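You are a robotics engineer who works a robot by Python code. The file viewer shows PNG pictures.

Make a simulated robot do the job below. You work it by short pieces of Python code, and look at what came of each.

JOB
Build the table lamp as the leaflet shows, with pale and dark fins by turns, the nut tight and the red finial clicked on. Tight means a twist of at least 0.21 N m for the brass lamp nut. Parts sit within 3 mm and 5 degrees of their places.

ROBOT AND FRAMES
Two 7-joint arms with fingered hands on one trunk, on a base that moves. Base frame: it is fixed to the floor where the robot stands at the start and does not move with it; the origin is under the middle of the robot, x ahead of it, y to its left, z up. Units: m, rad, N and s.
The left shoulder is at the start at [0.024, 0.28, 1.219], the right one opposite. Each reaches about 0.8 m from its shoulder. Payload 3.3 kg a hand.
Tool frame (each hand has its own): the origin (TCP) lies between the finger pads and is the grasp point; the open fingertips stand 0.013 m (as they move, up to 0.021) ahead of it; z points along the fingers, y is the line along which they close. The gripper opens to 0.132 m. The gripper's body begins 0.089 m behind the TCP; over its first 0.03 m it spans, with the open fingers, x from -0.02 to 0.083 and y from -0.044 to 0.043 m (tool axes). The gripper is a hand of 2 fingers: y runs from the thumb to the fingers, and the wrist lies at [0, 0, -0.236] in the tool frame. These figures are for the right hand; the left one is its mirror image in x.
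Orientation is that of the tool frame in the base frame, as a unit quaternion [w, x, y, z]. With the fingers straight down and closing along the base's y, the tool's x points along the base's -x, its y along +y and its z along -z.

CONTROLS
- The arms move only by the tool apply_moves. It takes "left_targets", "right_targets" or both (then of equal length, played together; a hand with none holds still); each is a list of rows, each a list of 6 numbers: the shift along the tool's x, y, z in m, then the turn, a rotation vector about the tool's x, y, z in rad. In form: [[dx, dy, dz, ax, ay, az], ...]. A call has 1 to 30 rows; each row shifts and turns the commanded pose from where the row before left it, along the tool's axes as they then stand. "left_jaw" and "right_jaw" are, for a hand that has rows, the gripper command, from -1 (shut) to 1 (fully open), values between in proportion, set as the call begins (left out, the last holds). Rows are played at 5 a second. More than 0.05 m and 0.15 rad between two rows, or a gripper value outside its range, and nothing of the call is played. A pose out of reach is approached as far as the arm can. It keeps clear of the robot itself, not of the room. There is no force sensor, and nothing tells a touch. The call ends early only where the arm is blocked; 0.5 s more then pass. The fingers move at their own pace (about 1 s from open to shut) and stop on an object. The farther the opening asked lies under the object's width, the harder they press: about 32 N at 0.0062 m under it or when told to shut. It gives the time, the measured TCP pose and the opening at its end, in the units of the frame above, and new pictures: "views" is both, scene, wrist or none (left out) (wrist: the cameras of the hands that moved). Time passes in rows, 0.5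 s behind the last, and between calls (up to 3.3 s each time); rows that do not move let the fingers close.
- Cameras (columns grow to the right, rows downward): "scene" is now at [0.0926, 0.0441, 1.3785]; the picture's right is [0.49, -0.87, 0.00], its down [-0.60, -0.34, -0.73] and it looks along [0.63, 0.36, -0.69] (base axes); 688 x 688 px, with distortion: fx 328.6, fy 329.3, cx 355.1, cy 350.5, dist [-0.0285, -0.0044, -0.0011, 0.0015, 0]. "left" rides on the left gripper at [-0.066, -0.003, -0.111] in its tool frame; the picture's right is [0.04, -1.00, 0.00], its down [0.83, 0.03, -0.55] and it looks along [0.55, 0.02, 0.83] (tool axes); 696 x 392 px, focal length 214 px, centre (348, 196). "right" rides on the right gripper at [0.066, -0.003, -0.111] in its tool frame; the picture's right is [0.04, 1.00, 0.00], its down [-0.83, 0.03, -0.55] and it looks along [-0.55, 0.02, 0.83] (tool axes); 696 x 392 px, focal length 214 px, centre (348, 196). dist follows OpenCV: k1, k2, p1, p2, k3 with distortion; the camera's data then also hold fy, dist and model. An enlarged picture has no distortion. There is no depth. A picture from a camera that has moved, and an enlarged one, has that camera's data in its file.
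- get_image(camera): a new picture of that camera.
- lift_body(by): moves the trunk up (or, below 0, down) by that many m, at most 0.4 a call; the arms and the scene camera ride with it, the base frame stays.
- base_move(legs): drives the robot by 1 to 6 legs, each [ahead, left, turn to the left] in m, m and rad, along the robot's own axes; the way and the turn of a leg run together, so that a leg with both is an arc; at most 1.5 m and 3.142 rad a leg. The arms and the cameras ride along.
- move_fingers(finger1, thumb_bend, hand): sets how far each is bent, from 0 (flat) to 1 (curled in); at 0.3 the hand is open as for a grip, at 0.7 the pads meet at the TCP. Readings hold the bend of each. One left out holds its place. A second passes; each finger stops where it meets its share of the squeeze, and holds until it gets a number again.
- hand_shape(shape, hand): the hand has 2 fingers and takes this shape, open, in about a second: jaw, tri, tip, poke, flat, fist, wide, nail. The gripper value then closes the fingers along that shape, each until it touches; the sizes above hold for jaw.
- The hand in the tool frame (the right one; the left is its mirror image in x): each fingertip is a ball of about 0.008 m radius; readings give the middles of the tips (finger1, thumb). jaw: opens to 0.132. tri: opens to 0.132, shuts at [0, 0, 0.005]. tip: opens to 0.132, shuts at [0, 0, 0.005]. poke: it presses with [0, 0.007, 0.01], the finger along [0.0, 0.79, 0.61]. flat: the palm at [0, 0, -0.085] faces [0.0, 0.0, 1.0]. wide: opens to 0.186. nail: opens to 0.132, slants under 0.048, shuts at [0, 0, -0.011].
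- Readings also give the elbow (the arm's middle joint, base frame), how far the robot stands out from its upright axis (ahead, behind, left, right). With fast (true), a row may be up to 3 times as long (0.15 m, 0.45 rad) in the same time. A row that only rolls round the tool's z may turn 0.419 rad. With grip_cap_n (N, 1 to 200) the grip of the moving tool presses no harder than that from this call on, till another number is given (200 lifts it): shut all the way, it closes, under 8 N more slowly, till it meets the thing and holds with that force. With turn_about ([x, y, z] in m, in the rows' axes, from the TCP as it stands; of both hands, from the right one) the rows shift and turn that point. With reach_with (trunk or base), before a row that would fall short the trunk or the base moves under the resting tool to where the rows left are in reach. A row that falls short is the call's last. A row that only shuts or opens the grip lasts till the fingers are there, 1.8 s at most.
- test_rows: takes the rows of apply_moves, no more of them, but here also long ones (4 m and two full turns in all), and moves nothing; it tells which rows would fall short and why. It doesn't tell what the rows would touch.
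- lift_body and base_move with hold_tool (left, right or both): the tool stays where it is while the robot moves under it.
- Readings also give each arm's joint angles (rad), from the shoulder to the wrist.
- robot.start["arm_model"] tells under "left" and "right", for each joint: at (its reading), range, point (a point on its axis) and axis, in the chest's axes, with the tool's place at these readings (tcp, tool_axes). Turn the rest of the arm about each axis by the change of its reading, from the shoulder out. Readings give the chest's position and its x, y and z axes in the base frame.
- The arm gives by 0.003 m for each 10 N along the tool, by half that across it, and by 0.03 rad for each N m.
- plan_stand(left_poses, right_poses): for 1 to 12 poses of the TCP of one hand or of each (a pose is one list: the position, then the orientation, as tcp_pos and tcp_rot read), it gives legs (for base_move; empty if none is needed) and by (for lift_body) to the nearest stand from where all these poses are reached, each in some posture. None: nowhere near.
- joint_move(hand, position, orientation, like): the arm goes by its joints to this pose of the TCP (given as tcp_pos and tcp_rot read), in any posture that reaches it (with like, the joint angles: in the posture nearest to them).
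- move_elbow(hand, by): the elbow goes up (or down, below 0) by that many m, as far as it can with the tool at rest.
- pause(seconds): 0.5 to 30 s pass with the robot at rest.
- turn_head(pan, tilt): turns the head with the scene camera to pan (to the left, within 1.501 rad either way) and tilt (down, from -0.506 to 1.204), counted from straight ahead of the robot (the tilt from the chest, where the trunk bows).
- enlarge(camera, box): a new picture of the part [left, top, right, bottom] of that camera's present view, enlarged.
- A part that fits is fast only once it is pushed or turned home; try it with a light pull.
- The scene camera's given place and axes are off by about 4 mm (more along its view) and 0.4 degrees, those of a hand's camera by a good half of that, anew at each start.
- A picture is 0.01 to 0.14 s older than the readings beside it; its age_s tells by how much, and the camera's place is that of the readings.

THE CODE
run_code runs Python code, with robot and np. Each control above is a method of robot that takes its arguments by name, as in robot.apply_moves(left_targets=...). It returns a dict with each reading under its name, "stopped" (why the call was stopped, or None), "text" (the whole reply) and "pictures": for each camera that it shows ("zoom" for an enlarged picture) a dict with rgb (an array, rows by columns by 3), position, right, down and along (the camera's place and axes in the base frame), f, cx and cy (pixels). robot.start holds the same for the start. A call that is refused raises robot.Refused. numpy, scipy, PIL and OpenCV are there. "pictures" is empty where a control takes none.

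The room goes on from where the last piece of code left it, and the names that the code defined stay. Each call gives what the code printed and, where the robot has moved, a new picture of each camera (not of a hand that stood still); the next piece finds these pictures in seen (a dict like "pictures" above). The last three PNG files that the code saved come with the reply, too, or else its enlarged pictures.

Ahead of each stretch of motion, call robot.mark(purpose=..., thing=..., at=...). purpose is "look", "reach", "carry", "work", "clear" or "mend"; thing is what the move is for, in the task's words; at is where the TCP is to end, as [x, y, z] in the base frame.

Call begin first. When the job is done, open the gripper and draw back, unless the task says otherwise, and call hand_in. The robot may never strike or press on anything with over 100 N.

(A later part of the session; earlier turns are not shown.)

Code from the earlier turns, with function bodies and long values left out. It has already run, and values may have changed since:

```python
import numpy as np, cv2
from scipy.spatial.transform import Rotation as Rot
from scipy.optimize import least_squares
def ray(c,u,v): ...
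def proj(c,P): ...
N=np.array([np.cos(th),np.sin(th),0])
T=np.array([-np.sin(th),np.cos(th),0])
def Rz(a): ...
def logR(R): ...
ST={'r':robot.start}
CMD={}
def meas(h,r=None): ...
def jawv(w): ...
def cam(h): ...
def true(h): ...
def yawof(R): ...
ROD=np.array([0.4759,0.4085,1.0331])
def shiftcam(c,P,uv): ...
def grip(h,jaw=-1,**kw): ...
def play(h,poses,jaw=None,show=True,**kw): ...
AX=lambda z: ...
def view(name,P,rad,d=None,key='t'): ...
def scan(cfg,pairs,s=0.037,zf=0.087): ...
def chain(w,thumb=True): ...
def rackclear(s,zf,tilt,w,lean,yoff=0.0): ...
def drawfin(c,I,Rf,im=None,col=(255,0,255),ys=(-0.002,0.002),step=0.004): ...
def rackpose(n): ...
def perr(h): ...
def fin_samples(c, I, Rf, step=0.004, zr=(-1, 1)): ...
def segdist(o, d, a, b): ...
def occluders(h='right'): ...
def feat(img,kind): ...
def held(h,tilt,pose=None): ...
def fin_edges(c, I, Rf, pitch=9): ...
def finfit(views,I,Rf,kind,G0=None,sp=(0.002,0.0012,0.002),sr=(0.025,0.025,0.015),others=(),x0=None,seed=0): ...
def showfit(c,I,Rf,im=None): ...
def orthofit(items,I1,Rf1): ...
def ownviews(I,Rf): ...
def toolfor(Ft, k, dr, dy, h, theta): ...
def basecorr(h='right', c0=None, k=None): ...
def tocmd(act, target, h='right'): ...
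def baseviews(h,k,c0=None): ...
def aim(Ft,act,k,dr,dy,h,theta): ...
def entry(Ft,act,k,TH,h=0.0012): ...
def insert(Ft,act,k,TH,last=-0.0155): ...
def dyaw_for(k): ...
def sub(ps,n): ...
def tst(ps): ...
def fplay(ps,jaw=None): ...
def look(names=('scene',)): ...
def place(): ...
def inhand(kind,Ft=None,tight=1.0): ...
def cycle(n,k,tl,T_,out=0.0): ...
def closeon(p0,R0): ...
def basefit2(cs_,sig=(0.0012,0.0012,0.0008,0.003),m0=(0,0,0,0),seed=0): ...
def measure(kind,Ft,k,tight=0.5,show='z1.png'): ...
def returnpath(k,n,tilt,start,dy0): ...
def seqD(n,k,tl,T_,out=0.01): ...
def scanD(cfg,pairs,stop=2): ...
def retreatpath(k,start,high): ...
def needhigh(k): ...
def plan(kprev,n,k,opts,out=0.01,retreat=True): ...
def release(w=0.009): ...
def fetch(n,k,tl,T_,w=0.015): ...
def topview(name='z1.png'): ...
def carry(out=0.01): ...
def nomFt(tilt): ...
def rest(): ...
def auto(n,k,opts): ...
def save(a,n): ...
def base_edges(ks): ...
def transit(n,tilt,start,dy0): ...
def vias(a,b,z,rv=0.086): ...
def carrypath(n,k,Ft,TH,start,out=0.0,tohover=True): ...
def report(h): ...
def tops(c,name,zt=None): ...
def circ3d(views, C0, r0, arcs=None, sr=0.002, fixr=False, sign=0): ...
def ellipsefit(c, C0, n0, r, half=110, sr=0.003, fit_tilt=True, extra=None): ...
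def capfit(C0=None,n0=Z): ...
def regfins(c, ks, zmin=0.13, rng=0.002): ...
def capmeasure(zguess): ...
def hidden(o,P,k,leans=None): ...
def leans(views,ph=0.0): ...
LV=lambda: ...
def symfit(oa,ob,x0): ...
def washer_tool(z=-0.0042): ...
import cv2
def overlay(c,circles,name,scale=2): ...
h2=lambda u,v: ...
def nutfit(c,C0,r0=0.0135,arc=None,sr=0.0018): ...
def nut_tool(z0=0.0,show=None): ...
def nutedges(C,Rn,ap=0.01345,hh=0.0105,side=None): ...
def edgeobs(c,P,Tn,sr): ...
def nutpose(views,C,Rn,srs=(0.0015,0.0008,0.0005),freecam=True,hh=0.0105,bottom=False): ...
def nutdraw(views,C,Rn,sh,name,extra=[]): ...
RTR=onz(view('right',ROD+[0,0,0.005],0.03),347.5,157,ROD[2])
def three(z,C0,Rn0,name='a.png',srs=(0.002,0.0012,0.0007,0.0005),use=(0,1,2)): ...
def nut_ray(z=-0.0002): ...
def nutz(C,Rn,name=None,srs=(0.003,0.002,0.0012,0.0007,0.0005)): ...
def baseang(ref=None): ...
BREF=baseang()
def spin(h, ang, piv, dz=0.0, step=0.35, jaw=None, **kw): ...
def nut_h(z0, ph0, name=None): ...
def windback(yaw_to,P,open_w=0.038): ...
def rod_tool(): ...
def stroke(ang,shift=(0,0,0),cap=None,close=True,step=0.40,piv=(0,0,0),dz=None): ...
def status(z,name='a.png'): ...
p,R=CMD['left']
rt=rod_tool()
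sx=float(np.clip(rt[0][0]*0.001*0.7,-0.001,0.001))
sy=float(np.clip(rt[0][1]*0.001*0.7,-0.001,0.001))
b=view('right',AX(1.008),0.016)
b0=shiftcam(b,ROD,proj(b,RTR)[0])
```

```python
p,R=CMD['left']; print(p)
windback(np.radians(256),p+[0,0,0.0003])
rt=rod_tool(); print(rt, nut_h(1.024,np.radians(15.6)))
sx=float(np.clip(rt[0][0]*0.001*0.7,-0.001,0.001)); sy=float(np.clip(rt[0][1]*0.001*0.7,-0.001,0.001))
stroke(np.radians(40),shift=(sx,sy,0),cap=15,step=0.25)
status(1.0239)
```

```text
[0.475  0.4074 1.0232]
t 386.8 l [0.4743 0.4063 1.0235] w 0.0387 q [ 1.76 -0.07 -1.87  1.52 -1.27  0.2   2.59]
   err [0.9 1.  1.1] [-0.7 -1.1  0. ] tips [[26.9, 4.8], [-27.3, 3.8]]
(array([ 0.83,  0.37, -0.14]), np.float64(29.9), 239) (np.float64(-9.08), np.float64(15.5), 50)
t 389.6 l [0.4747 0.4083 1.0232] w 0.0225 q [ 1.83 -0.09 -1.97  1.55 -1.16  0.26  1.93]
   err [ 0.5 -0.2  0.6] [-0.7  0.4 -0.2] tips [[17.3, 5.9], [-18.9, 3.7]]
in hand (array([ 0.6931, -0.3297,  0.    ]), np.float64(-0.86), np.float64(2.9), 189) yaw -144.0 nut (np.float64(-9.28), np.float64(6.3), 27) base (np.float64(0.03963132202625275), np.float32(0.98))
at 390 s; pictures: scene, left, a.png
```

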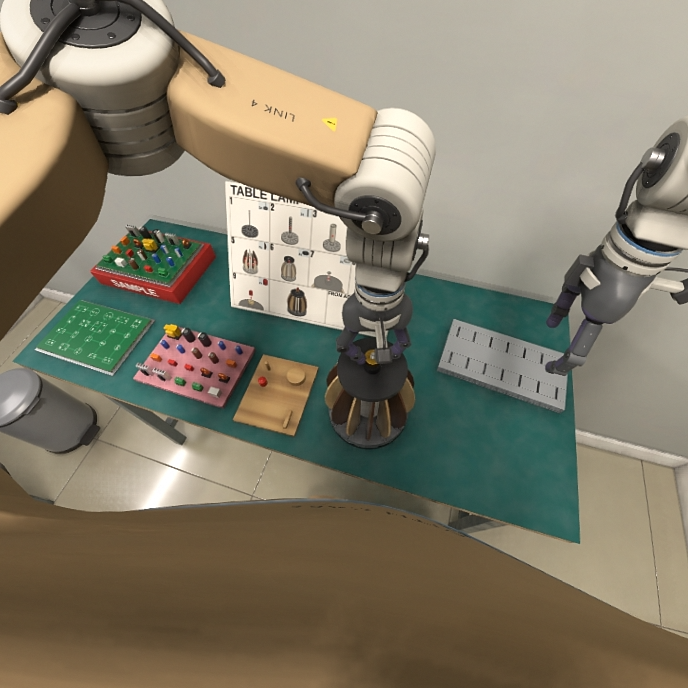

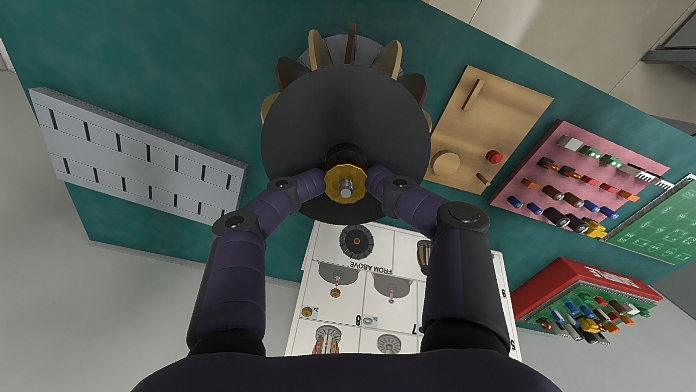

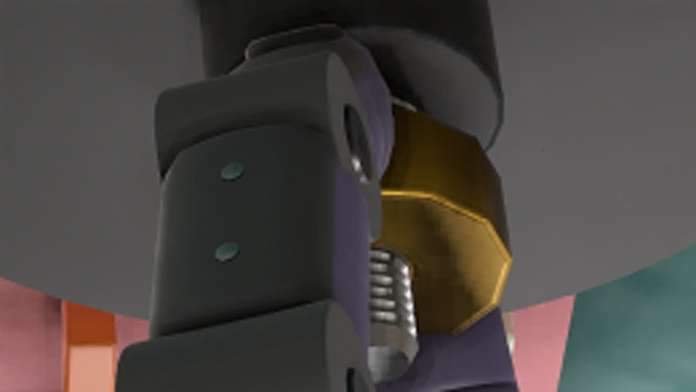

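```python
stroke(np.radians(130),close=False,piv=(0.0005,-0.0002,0))
status(1.0234)
```

```text
t 391.4 l [0.4761 0.4087 1.0223] w 0.0224 q [ 1.99 -0.16 -2.18  1.6  -0.88  0.38 -0.21]
   err [-0.3  0.3  0.8] [ 0.5 -0.1 -0.6] tips [[17.3, 5.9], [-18.9, 3.7]]
in hand (array([ 0.88  , -0.2493,  0.    ]), np.float64(-0.34), np.float64(3.5), 147) yaw 86.0 nut (np.float64(-9.82), np.float64(29.1), 43) base (np.float64(0.05599199458956719), np.float32(0.98))
at 391 s; pictures: scene, left, a.png
```

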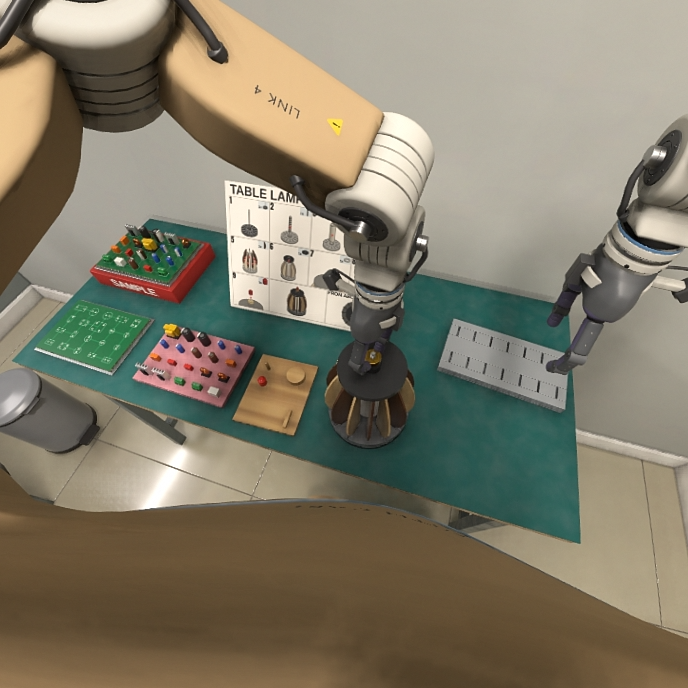

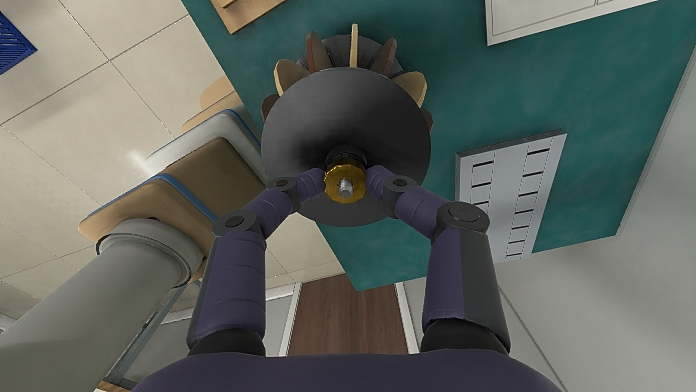

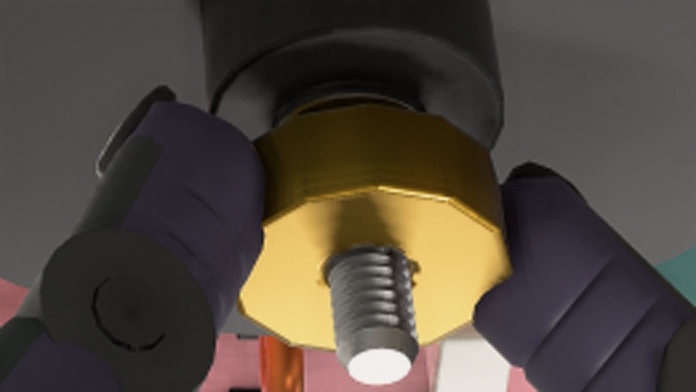

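```python
ph_prev=3.5
for i in range(3):
    stroke(np.radians(50),close=False,piv=(0.0005,-0.0002,0),step=0.3)
    yw=yawof(CMD['left'][1]); nr=nut_ray(0.0); ba=baseang(BREF)
    print('in hand',nr,'yaw',round(np.degrees(yw),1),'nut',nut_h(1.023,yw+np.radians(nr[2])),'base',ba)
    d=(nr[2]-ph_prev+15)%30-15; ph_prev=nr[2]
    if abs(d)>2.5 or abs(ba[0])>0.6 or ba[1]<0.8: break
b=view('right',AX(1.014),0.018); save(b['rgb'],'a.png')
```

```text
t 392.6 l [0.4775 0.4093 1.0223] w 0.0224 q [ 1.98 -0.16 -2.18  1.59 -0.89  0.39 -1.1 ]
   err [ 1.7  0.8 -0.1] [ 1.5  0.5 -0.4] tips [[17.3, 5.9], [-18.9, 3.7]]
in hand (array([ 0.8377, -0.1469,  0.    ]), np.float64(7.14), np.float64(4.2), 141) yaw 36.0 nut (np.float64(-10.58), np.float64(7.5), 28) base (np.float64(0.06583599150180817), np.float32(0.98))
t 393.7 l [0.4775 0.4092 1.0218] w 0.0224 q [ 1.98 -0.16 -2.18  1.6  -0.88  0.38 -1.96]
   err [-0.3  0.2 -0.1] [ 1.2  0.8 -0.8] tips [[17.3, 5.9], [-18.9, 3.7]]
in hand (array([ 1.0677, -0.3433,  0.    ]), np.float64(1.7), np.float64(5.8), 129) yaw -14.0 nut (np.float64(-9.82), np.float64(20.3), 27) base (np.float64(0.020152337849140167), np.float32(0.98))
t 394.9 l [0.4756 0.4074 1.0223] w 0.0223 q [ 2.03 -0.2  -2.27  1.61 -0.77  0.41 -2.78]
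   err [1.3 0.  0.5] [-0.5 -0.6 -0.1] tips [[17.3, 5.9], [-18.9, 3.7]]
in hand (array([ 0.8483, -0.4987,  0.    ]), np.float64(2.3), np.float64(5.1), 128) yaw -64.0 nut (np.float64(-10.16), np.float64(29.5), 47) base (np.float64(0.02633747160434723), np.float32(0.97))
at 395 s; pictures: scene, left, a.png
```

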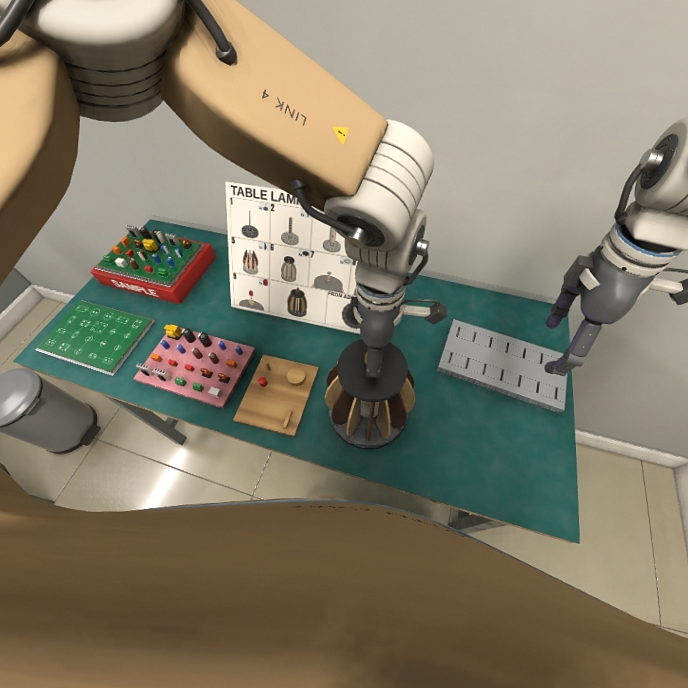

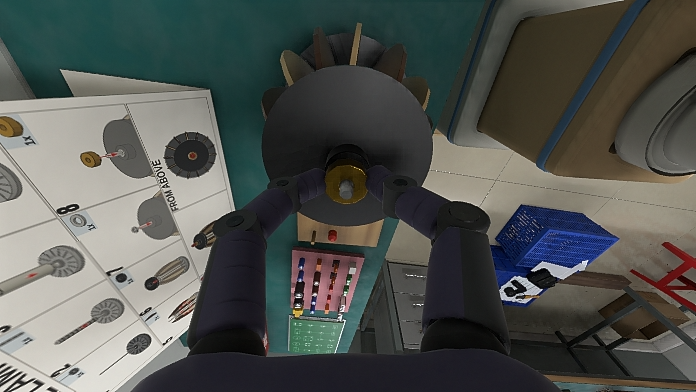

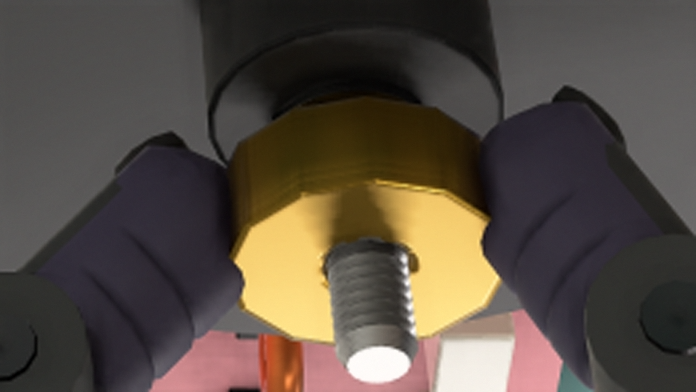

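```python
p,R=CMD['left']; print(p)
windback(np.radians(150),[p[0],p[1],1.0228])
rt=rod_tool(); print(rt, nut_h(1.023,np.radians(0)))
sx=float(np.clip(rt[0][0]*0.001*0.7,-0.001,0.001)); sy=float(np.clip(rt[0][1]*0.001*0.7,-0.001,0.001))
def yawerr():
    pt,Rt=true('left'); pm,Rm=meas('left'); Rc=CMD['left'][1]
    return round(logR(Rt@Rc.T)[2]*1000,1),round(logR(Rm@Rc.T)[2]*1000,1)
print('yaw err',yawerr())
stroke(np.radians(25),shift=(sx,sy,0),cap=200,step=0.22)
status(1.0229); print('yaw err',yawerr())
```

```text
[0.4761 0.408  1.0224]
t 398.4 l [0.4761 0.4075 1.0223] w 0.0387 q [ 1.79 -0.09 -1.92  1.53 -1.22  0.23  0.76]
   err [ 0.6  0.5 -0.5] [-0.  -0.5 -0.5] tips [[26.6, 5.3], [-28.3, 4.3]]
(array([-1.4 , -0.08, -1.27]), np.float64(0.2), 237) (np.float64(-10.19), np.float64(0.2), 55)
yaw err (np.float64(5.7), np.float64(6.0))
t 400.3 l [0.4757 0.4087 1.0209] w 0.0226 q [ 1.83 -0.09 -1.97  1.55 -1.15  0.26  0.35]
   err [ 0.4  0.  -1. ] [ 0.4  0.2 -1.8] tips [[17.7, 4.4], [-18.3, 4.6]]
in hand (array([ 0.8709, -0.2077,  0.    ]), np.float64(-1.41), np.float64(28.2), 175) yaw 125.0 nut (np.float64(-10.19), np.float64(3.0), 43) base (np.float64(-0.021382665634155276), np.float32(0.99))
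yaw err (np.float64(2.2), np.float64(-0.5))
at 400 s; pictures: scene, left, a.png
```

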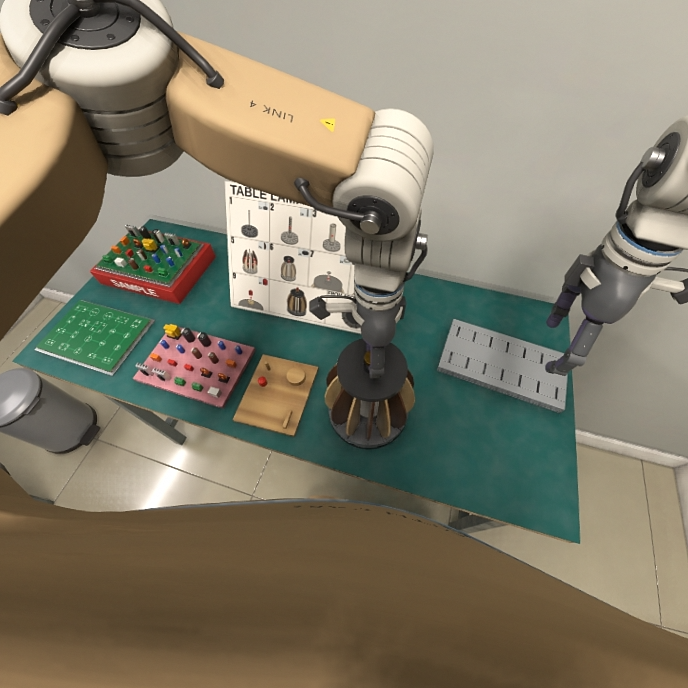

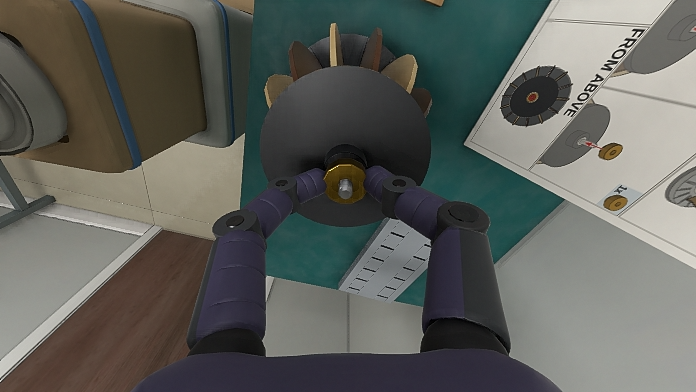

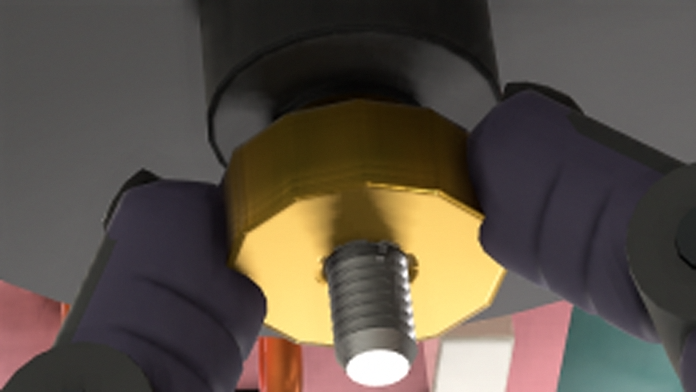

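```python
ph_prev=28.2; LOG=[]
for i in range(5):
    stroke(np.radians(20),close=False,piv=(0.0005,-0.0002,0),step=0.2)
    yw=yawof(CMD['left'][1]); nr=nut_ray(0.0); ba=baseang(BREF)
    print('in hand',nr,'yaw',round(np.degrees(yw),1),'nut',nut_h(1.023,yw+np.radians(nr[2])),'base',ba,'yaw err',yawerr())
    d=(nr[2]-ph_prev+7)%30-7; ph_prev=nr[2]
    if abs(d)>2.5 or abs(ba[0])>0.6 or ba[1]<0.8: break
b=view('right',AX(1.014),0.018); save(b['rgb'],'a.png')
```

```text
t 401.2 l [0.4759 0.4085 1.0208] w 0.0226 q [ 1.86 -0.1  -2.01  1.56 -1.1   0.29  0.02]
   err [-0.6  0.2  0.8] [ 0.5 -0.1 -1.8] tips [[17.7, 4.4], [-18.3, 4.6]]
in hand (array([ 0.5654, -0.1693,  0.    ]), np.float64(-0.7), np.float64(28.0), 153) yaw 105.0 nut (np.float64(-10.16), np.float64(11.8), 40) base (np.float64(0.002895433828234673), np.float32(0.98)) yaw err (np.float64(0.7), np.float64(-2.4))
t 402.1 l [0.4761 0.4085 1.0207] w 0.0227 q [ 1.91 -0.12 -2.08  1.57 -1.01  0.33 -0.29]
   err [ 1.3 -0.1 -0.1] [ 0.5 -0.2 -1.9] tips [[17.7, 4.4], [-17.7, 2.8]]
in hand (array([0.6883, 0.0003, 0.    ]), np.float64(-0.59), np.float64(27.8), 129) yaw 85.0 nut (np.float64(-10.15), np.float64(23.5), 38) base (np.float64(-0.026985785365104677), np.float32(0.98)) yaw err (np.float64(-2.1), np.float64(-1.8))
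t 403.1 l [0.4761 0.4085 1.0206] w 0.0227 q [ 1.94 -0.14 -2.13  1.59 -0.95  0.35 -0.61]
   err [ 0.9  0.1 -0.8] [ 0.3 -0.2 -1.9] tips [[17.7, 4.4], [-17.7, 2.8]]
in hand (array([0.4256, 0.1467, 0.    ]), np.float64(1.63), np.float64(27.9), 133) yaw 65.0 nut (np.float64(-10.62), np.float64(2.2), 35) base (np.float64(-0.02876410782337189), np.float32(0.98)) yaw err (np.float64(-1.6), np.float64(-2.8))
t 404.0 l [0.4761 0.4086 1.0206] w 0.0227 q [ 1.97 -0.15 -2.18  1.61 -0.88  0.37 -0.93]
   err [ 0.  -0.5 -0.3] [ 0.1 -0.1 -1.8] tips [[17.4, 4.2], [-17.7, 2.8]]
in hand (array([ 0.8688, -0.0751,  0.    ]), np.float64(4.7), np.float64(28.1), 165) yaw 45.0 nut (np.float64(-10.33), np.float64(11.5), 32) base (np.float64(0.013153627514839172), np.float32(0.99)) yaw err (np.float64(0.3), np.float64(-1.4))
t 405.1 l [0.4757 0.4093 1.0221] w 0.0227 q [ 1.98 -0.16 -2.18  1.6  -0.88  0.38 -1.28]
   err [0.8 0.6 0. ] [-0.4  0.7 -0.3] tips [[17.5, 4.5], [-18.0, 3.5]]
in hand (array([ 0.8452, -0.268 , -0.    ]), np.float64(6.49), np.float64(27.8), 167) yaw 25.0 nut (np.float64(-10.56), np.float64(22.0), 20) base (np.float64(0.01805367022752762), np.float32(0.98)) yaw err (np.float64(-6.0), np.float64(-5.1))
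at 405 s; pictures: scene, left, a.png
```

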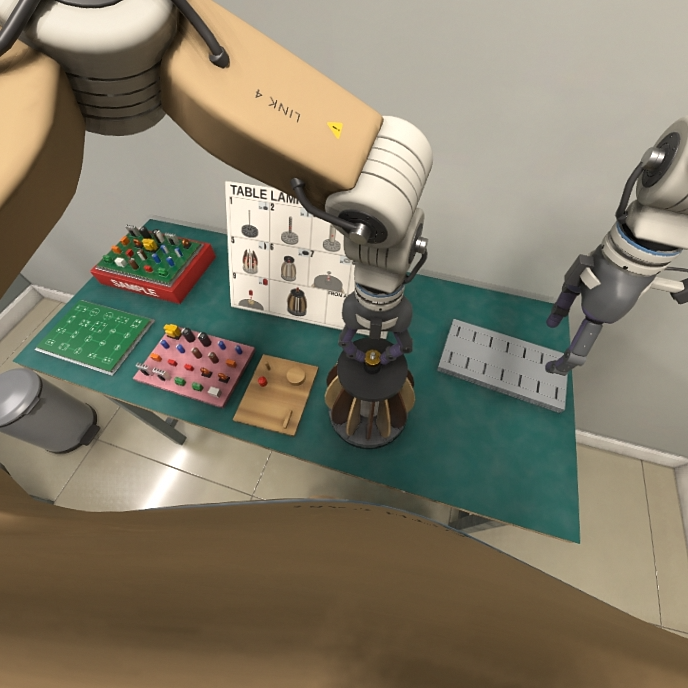

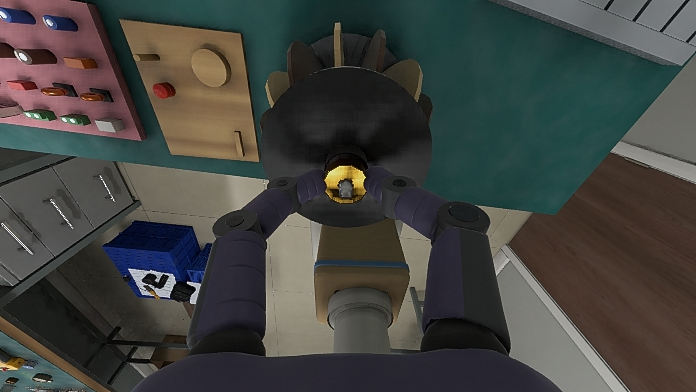

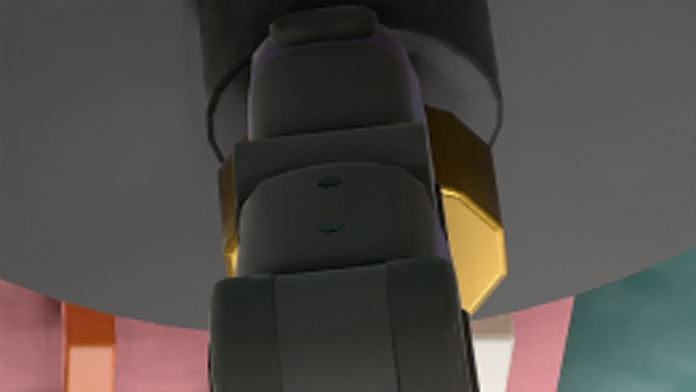

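```python
for i in range(2):
    stroke(np.radians(44),close=False,piv=(0.0005,-0.0002,0),step=0.27)
    yw=yawof(CMD['left'][1]); nr=nut_ray(0.0); ba=baseang(BREF)
    print('in hand',nr,'yaw',round(np.degrees(yw),1),'nut',nut_h(1.0225,yw+np.radians(nr[2])),'base',ba,'yaw err',yawerr())
    d=(nr[2]-ph_prev+7)%30-7; ph_prev=nr[2]
    if abs(d)>2.5 or abs(ba[0])>0.6 or ba[1]<0.8: break
b=view('right',AX(1.008),0.016); b0=shiftcam(b,ROD,proj(b,RTR)[0])
overlay(b0,[(AX(1.0091),0.008,(255,0,0)),(AX(1.0071),0.015,(0,255,0))],'b.png');
```

```text
t 406.2 l [0.4756 0.4091 1.022 ] w 0.0226 q [ 1.98 -0.16 -2.18  1.6  -0.88  0.38 -2.05]
   err [ 0.6  1.6 -0. ] [-0.7  0.9 -0.2] tips [[17.5, 4.5], [-18.0, 3.5]]
in hand (array([ 0.8596, -0.4402,  0.    ]), np.float64(-0.33), np.float64(28.3), 117) yaw -19.0 nut (np.float64(-10.67), np.float64(12.9), 27) base (np.float64(0.020946657657623293), np.float32(0.98)) yaw err (np.float64(-3.8), np.float64(-3.9))
t 407.4 l [0.4753 0.408  1.0215] w 0.0226 q [ 2.02 -0.19 -2.26  1.61 -0.78  0.41 -2.76]
   err [0.3 1.3 0.3] [-0.9  0.2 -0.6] tips [[17.5, 4.5], [-18.0, 3.5]]
in hand (array([ 0.3907, -0.3327,  0.    ]), np.float64(2.41), np.float64(29.4), 131) yaw -63.0 nut (np.float64(-10.91), np.float64(26.7), 40) base (np.float64(-0.015620534121990205), np.float32(0.98)) yaw err (np.float64(5.9), np.float64(5.7))
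at 407 s; pictures: scene, left, b.png
```

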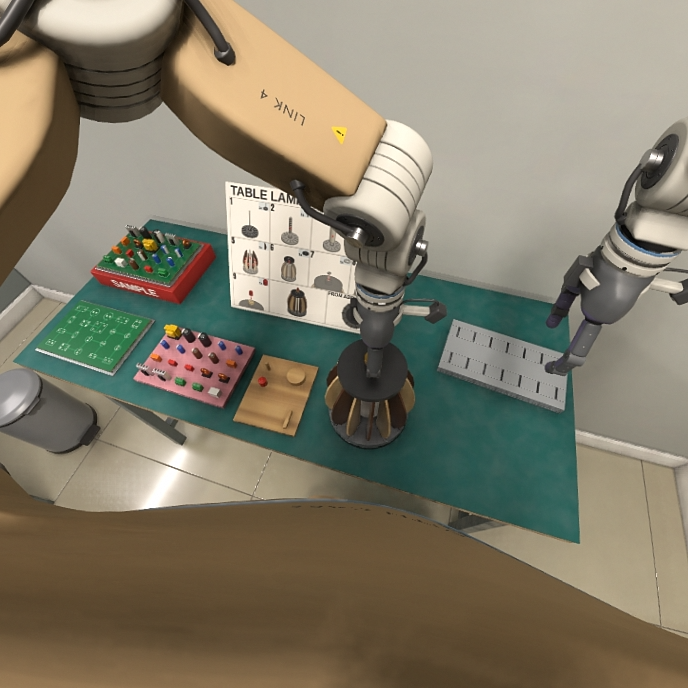

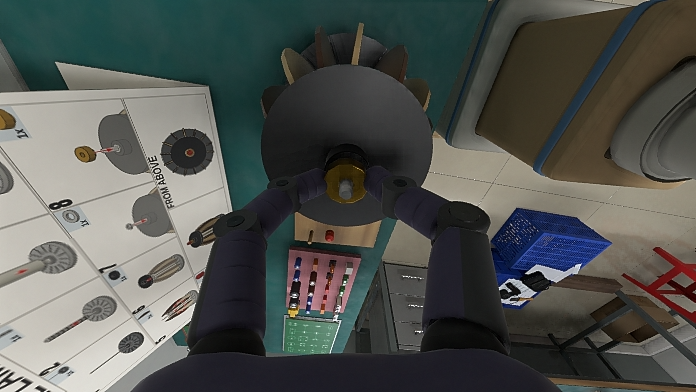

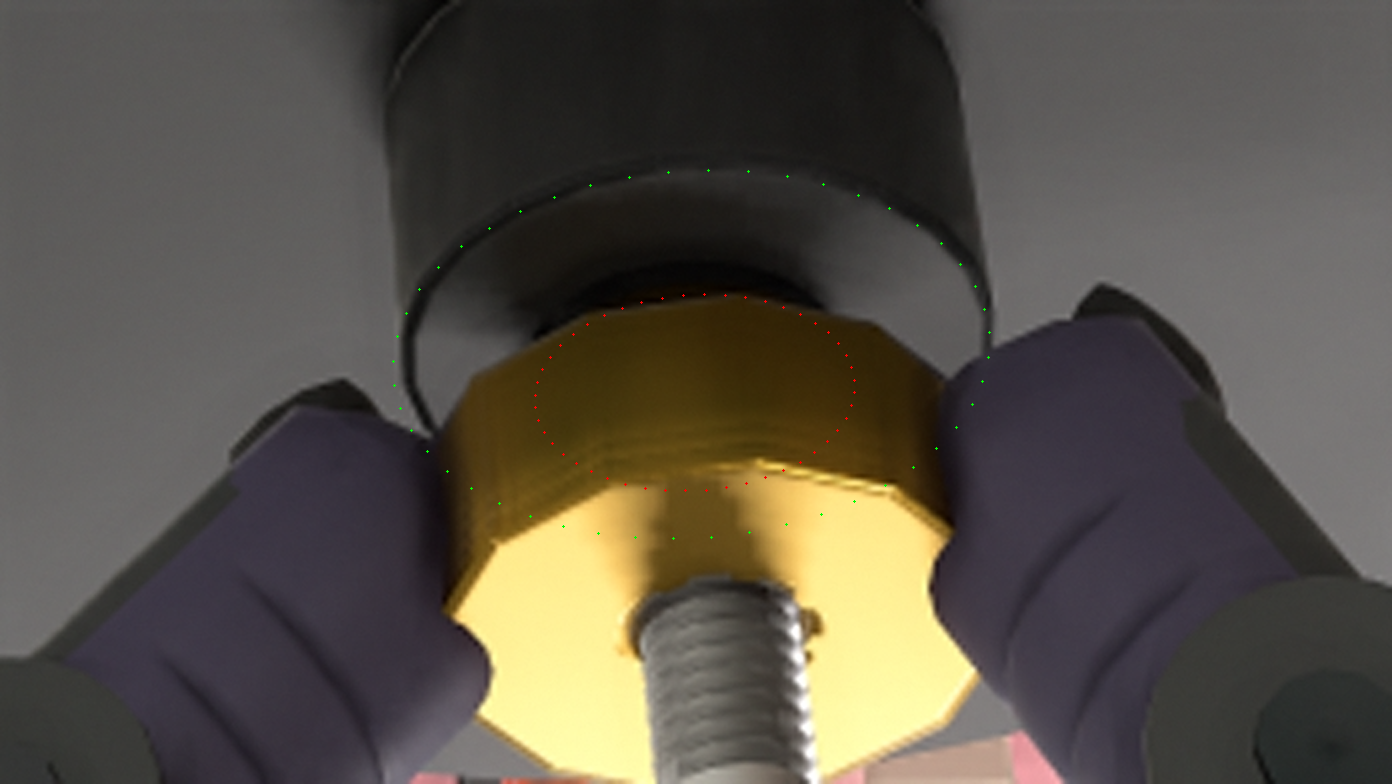

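```python
def snap(n=1):
    c=cam('left'); return c
def camrot(c1,c2,mask):
    g1=cv2.cvtColor(np.ascontiguousarray(c1['rgb']),cv2.COLOR_RGB2GRAY); g2=cv2.cvtColor(np.ascontiguousarray(c2['rgb']),cv2.COLOR_RGB2GRAY)
    g2=np.clip(g2*(g1[mask>0].mean()/g2[mask>0].mean()),0,255).astype(np.uint8)
    p1=cv2.goodFeaturesToTrack(g1,300,0.02,5,mask=mask); p2,st,er=cv2.calcOpticalFlowPyrLK(g1,g2,p1,None,winSize=(13,13),maxLevel=2,criteria=(3,60,0.001))
    p1=p1[st[:,0]>0,0]; p2=p2[st[:,0]>0,0]
    o=np.array(c1['position']); D=np.array([ray(c1,u,v)[1] for u,v in p1])
    # depth: the table's top where the ray meets it within the table, else the floor or at most 1.5 m
    t=(0.80-o[2])/np.minimum(D[:,2],-1e-3); Pt=o+D*t[:,None]; n_=Pt@N; t_=Pt@T; on=(n_>0.44)&(n_<0.95)&(t_>-0.13)&(t_<1.2)
    t=np.where(on,t,np.minimum((0.15-o[2])/np.minimum(D[:,2],-1e-3),2.0)); P=o+D*t[:,None]; tcp=CMD['left'][0]
    def f(x):
        Q=tcp+(P-tcp-x[3:])@Rot.from_rotvec(x[:3]).as_matrix()
        return np.r_[(proj(c1,Q)-p2).ravel()/0.1,x[3:]/0.001]
    s_=least_squares(f,np.zeros(6),loss='cauchy',x_scale=1e-3)
    return (s_.x*1000).round(2),int((np.abs(s_.fun)<2).sum()),len(s_.fun)
c1=snap(); q1=ST['r']['left_joint angles']
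grip('left',jaw=jawv(0.038))
c2=snap(); q2=ST['r']['left_joint angles']; print(q1,q2,yawerr())
mask=np.zeros((392,696),np.uint8); mask[205:,505:]=255; mask[245:350,280:415]=255; mask[:90,:240]=255; mask[90:230,10:200]=255
print(camrot(c1,c2,mask)); print(nut_h(1.0222,np.radians(26.7)),rod_tool())
```

```text
t 408.4 l [0.4765 0.408  1.0217] w 0.0397 q [ 2.02 -0.2  -2.26  1.61 -0.78  0.41 -2.76]
   err [1.1 0.  0.4] [ 0.3  0.2 -0.4] tips [[27.0, 4.8], [-27.2, 3.6]]
[2.021, -0.194, -2.26, 1.613, -0.778, 0.408, -2.759] [2.025, -0.195, -2.26, 1.611, -0.778, 0.412, -2.763] (np.float64(2.1), np.float64(2.9))
(array([ 0.94, -0.34, -4.86,  0.21, -0.67,  1.33]), 419, 563)
(np.float64(-10.78), np.float64(27.0), 53) (array([ 2.24, -0.34,  2.9 ]), np.float64(0.3), 131)
at 408 s; pictures: scene, left, 2027_zoom.png, 2030_zoom.png
```

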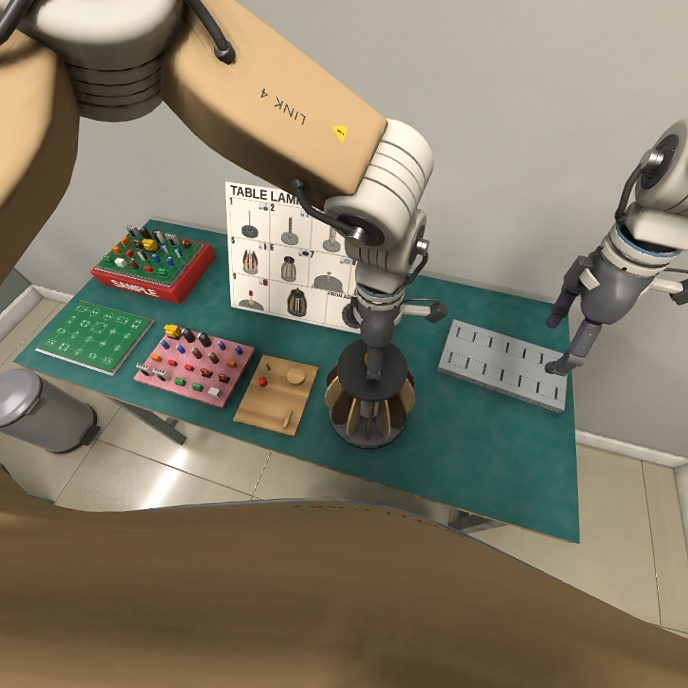

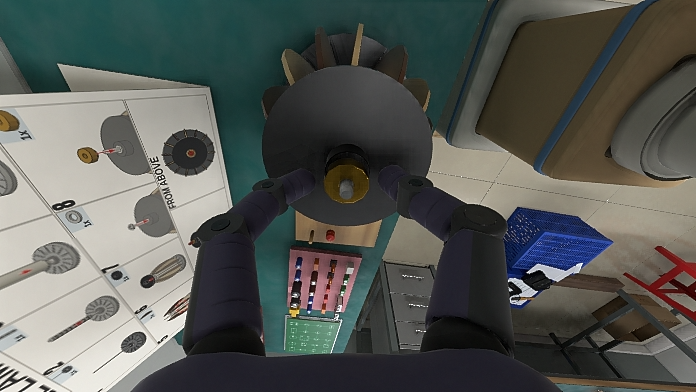

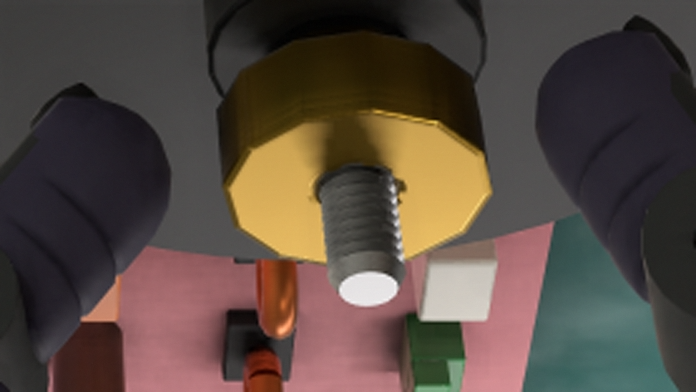

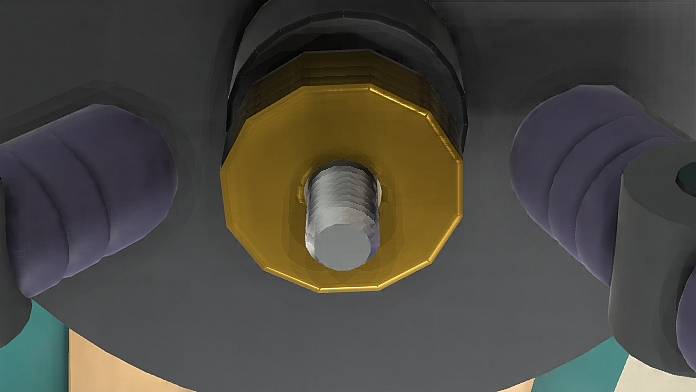

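```python
p,R=CMD['left']; print(p)
y0=yawof(R); ang=(np.radians(147)-y0)%(2*np.pi)
n=int(np.ceil(ang/0.41))+1; w=np.ones(n); w[0]=w[-1]=0.5; s_=np.cumsum(w)/w.sum(); P=np.array([0.4757,0.4083,1.0226])
play('left',[(p+(P-p)*x,Rz(ang*x)@R) for x in s_],show='left'); report('left')
rt=rod_tool(); print(rt, nut_h(1.0222,np.radians(27)),'yaw err',yawerr())
sx=float(np.clip(rt[0][0]*0.001*0.7,-0.001,0.001)); sy=float(np.clip(rt[0][1]*0.001*0.7,-0.001,0.001))
stroke(np.radians(22),shift=(sx,sy,0),cap=200,step=0.13)
status(1.0222); print('yaw err',yawerr())
```

```text
[0.4762 0.4078 1.0221]
t 410.7 l [0.4761 0.4085 1.0218] w 0.0396 q [ 1.78 -0.08 -1.9   1.53 -1.23  0.21  0.7 ]
   err [-0.  -0.5  0.4] [ 0.4  0.2 -0.8] tips [[27.0, 4.8], [-27.2, 3.6]]
(array([-0.53, -0.22, -0.15]), np.float64(0.1), 236) (np.float64(-10.8), np.float64(27.1), 52) yaw err (np.float64(4.5), np.float64(2.0))
t 414.0 l [0.4726 0.4136 1.0225] w 0.0101 q [ 1.81 -0.08 -1.95  1.56 -1.18  0.24  0.34]
   big err [-2.7  4.6  1.7  2.7 -1.7  4.1] aim differs by [-3.7 -1.8 -2.8] [ 0.   0.2 -2.3]
   err [1.  6.4 4.5] [0.8 6.8 2.8] tips [[2.1, 0.2], [-5.4, -0.1]]
in hand (array([0.7439, 0.8522, 0.    ]), np.float64(1.58), np.float64(4.8), 43) yaw 124.9 nut (np.float64(-10.94), np.float64(10.6), 18) base (np.float64(5.233169996738434), np.float32(0.19))
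yaw err (np.float64(8.4), np.float64(3.7))
at 415 s; pictures: scene, left, a.png
```

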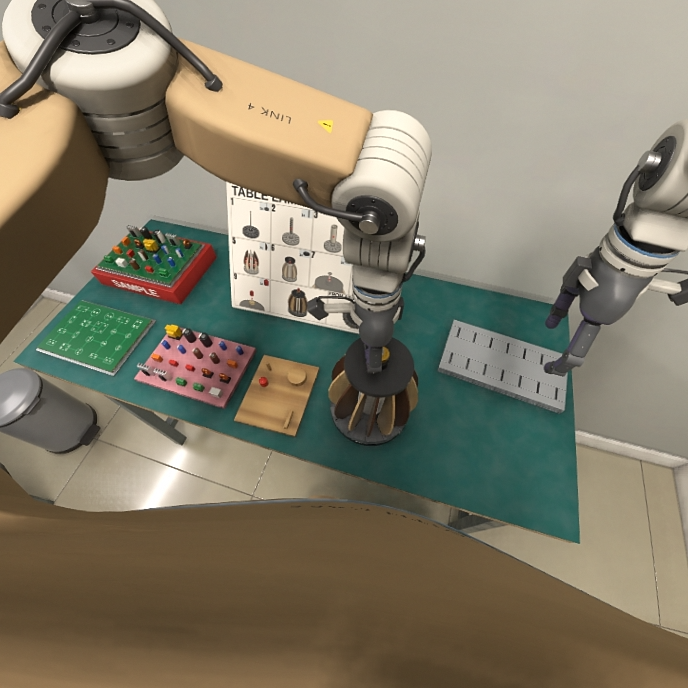

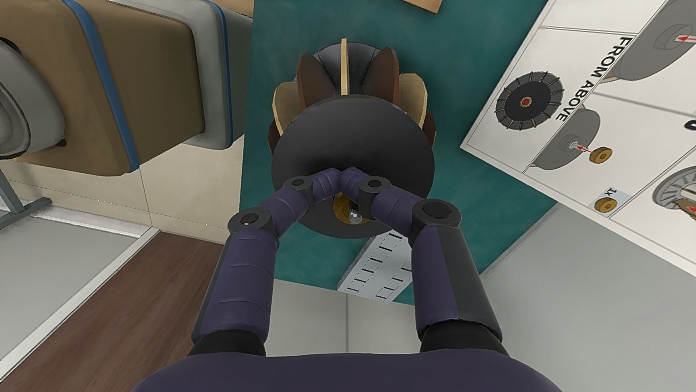

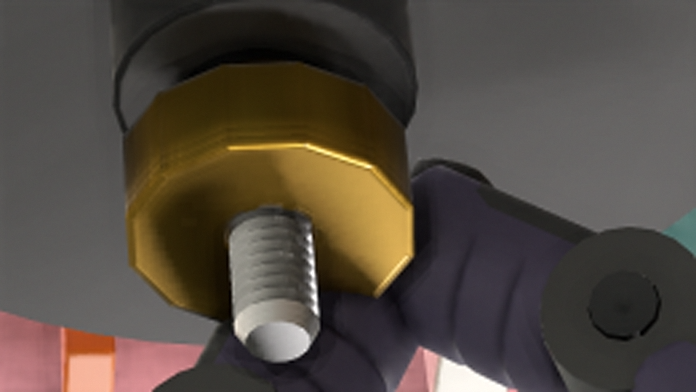

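```python
print(ST['r']['text'])
s=view('scene',AX(0.90),0.14); overlay(s,[(AX(0.8258),0.085,(0,255,0)),(AX(0.80),0.085,(255,0,0)),(AX(0.992),0.06,(255,255,0))],'a.png',scale=2)
b=view('right',AX(0.93),0.14); overlay(b,[(AX(0.8258),0.085,(0,255,0)),(AX(0.80),0.085,(255,0,0)),(AX(0.992),0.06,(255,255,0))],'b.png',scale=2)
a=view('left',AX(0.98),0.075); overlay(a,[(AX(0.8258),0.085,(0,255,0)),(AX(0.80),0.085,(255,0,0)),(AX(0.992),0.06,(255,255,0))],'c.png',scale=2);
```

```text
time_s: 414.0
left_tcp_pos: [0.4726, 0.4136, 1.0225]
left_tcp_rot: [-0.001, 0.887, -0.461, 0.0]
left_gripper_width: 0.0101
left_shape: jaw
left_bend: [0.74, 0.68]
left_fingertips: [[0.0002, 0.0021, 0.0002], [0.0, -0.0054, -0.0001]]
left_joint angles: [1.812, -0.079, -1.951, 1.557, -1.178, 0.237, 0.339]
left_elbow: [0.3568, 0.5672, 1.4005]
right_tcp_pos: [0.5724, 0.1896, 1.1118]
right_tcp_rot: [0.0, 0.78, -0.626, 0.001]
right_gripper_width: 0.0599
right_shape: jaw
right_bend: [0.52, 0.51]
right_fingertips: [[0.0005, 0.0381, 0.0062], [0.0, -0.0388, 0.0041]]
right_joint angles: [2.119, 0.396, -2.049, 1.871, -1.185, 0.4, -0.017]
right_elbow: [0.5213, -0.0106, 1.472]
left joints allow a turn about the tool's z of: [2.793, -2.793]
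trunk travel left (down, up): [-0.617, 0.144]
robot x, y, heading: [0.1469, 0.2526, 0.339]
stands out: [0.45, 0.304, 0.337, 0.435]
chest position: [0.1558, 0.2518, 1.3371]
chest axes: [[0.943, 0.3328, -0.0066], [-0.3328, 0.943, -0.0008], [0.006, 0.0029, 1.0]]
head pan, tilt: [0.201, 0.998]
at 415 s; pictures: a.png, b.png, c.png
```

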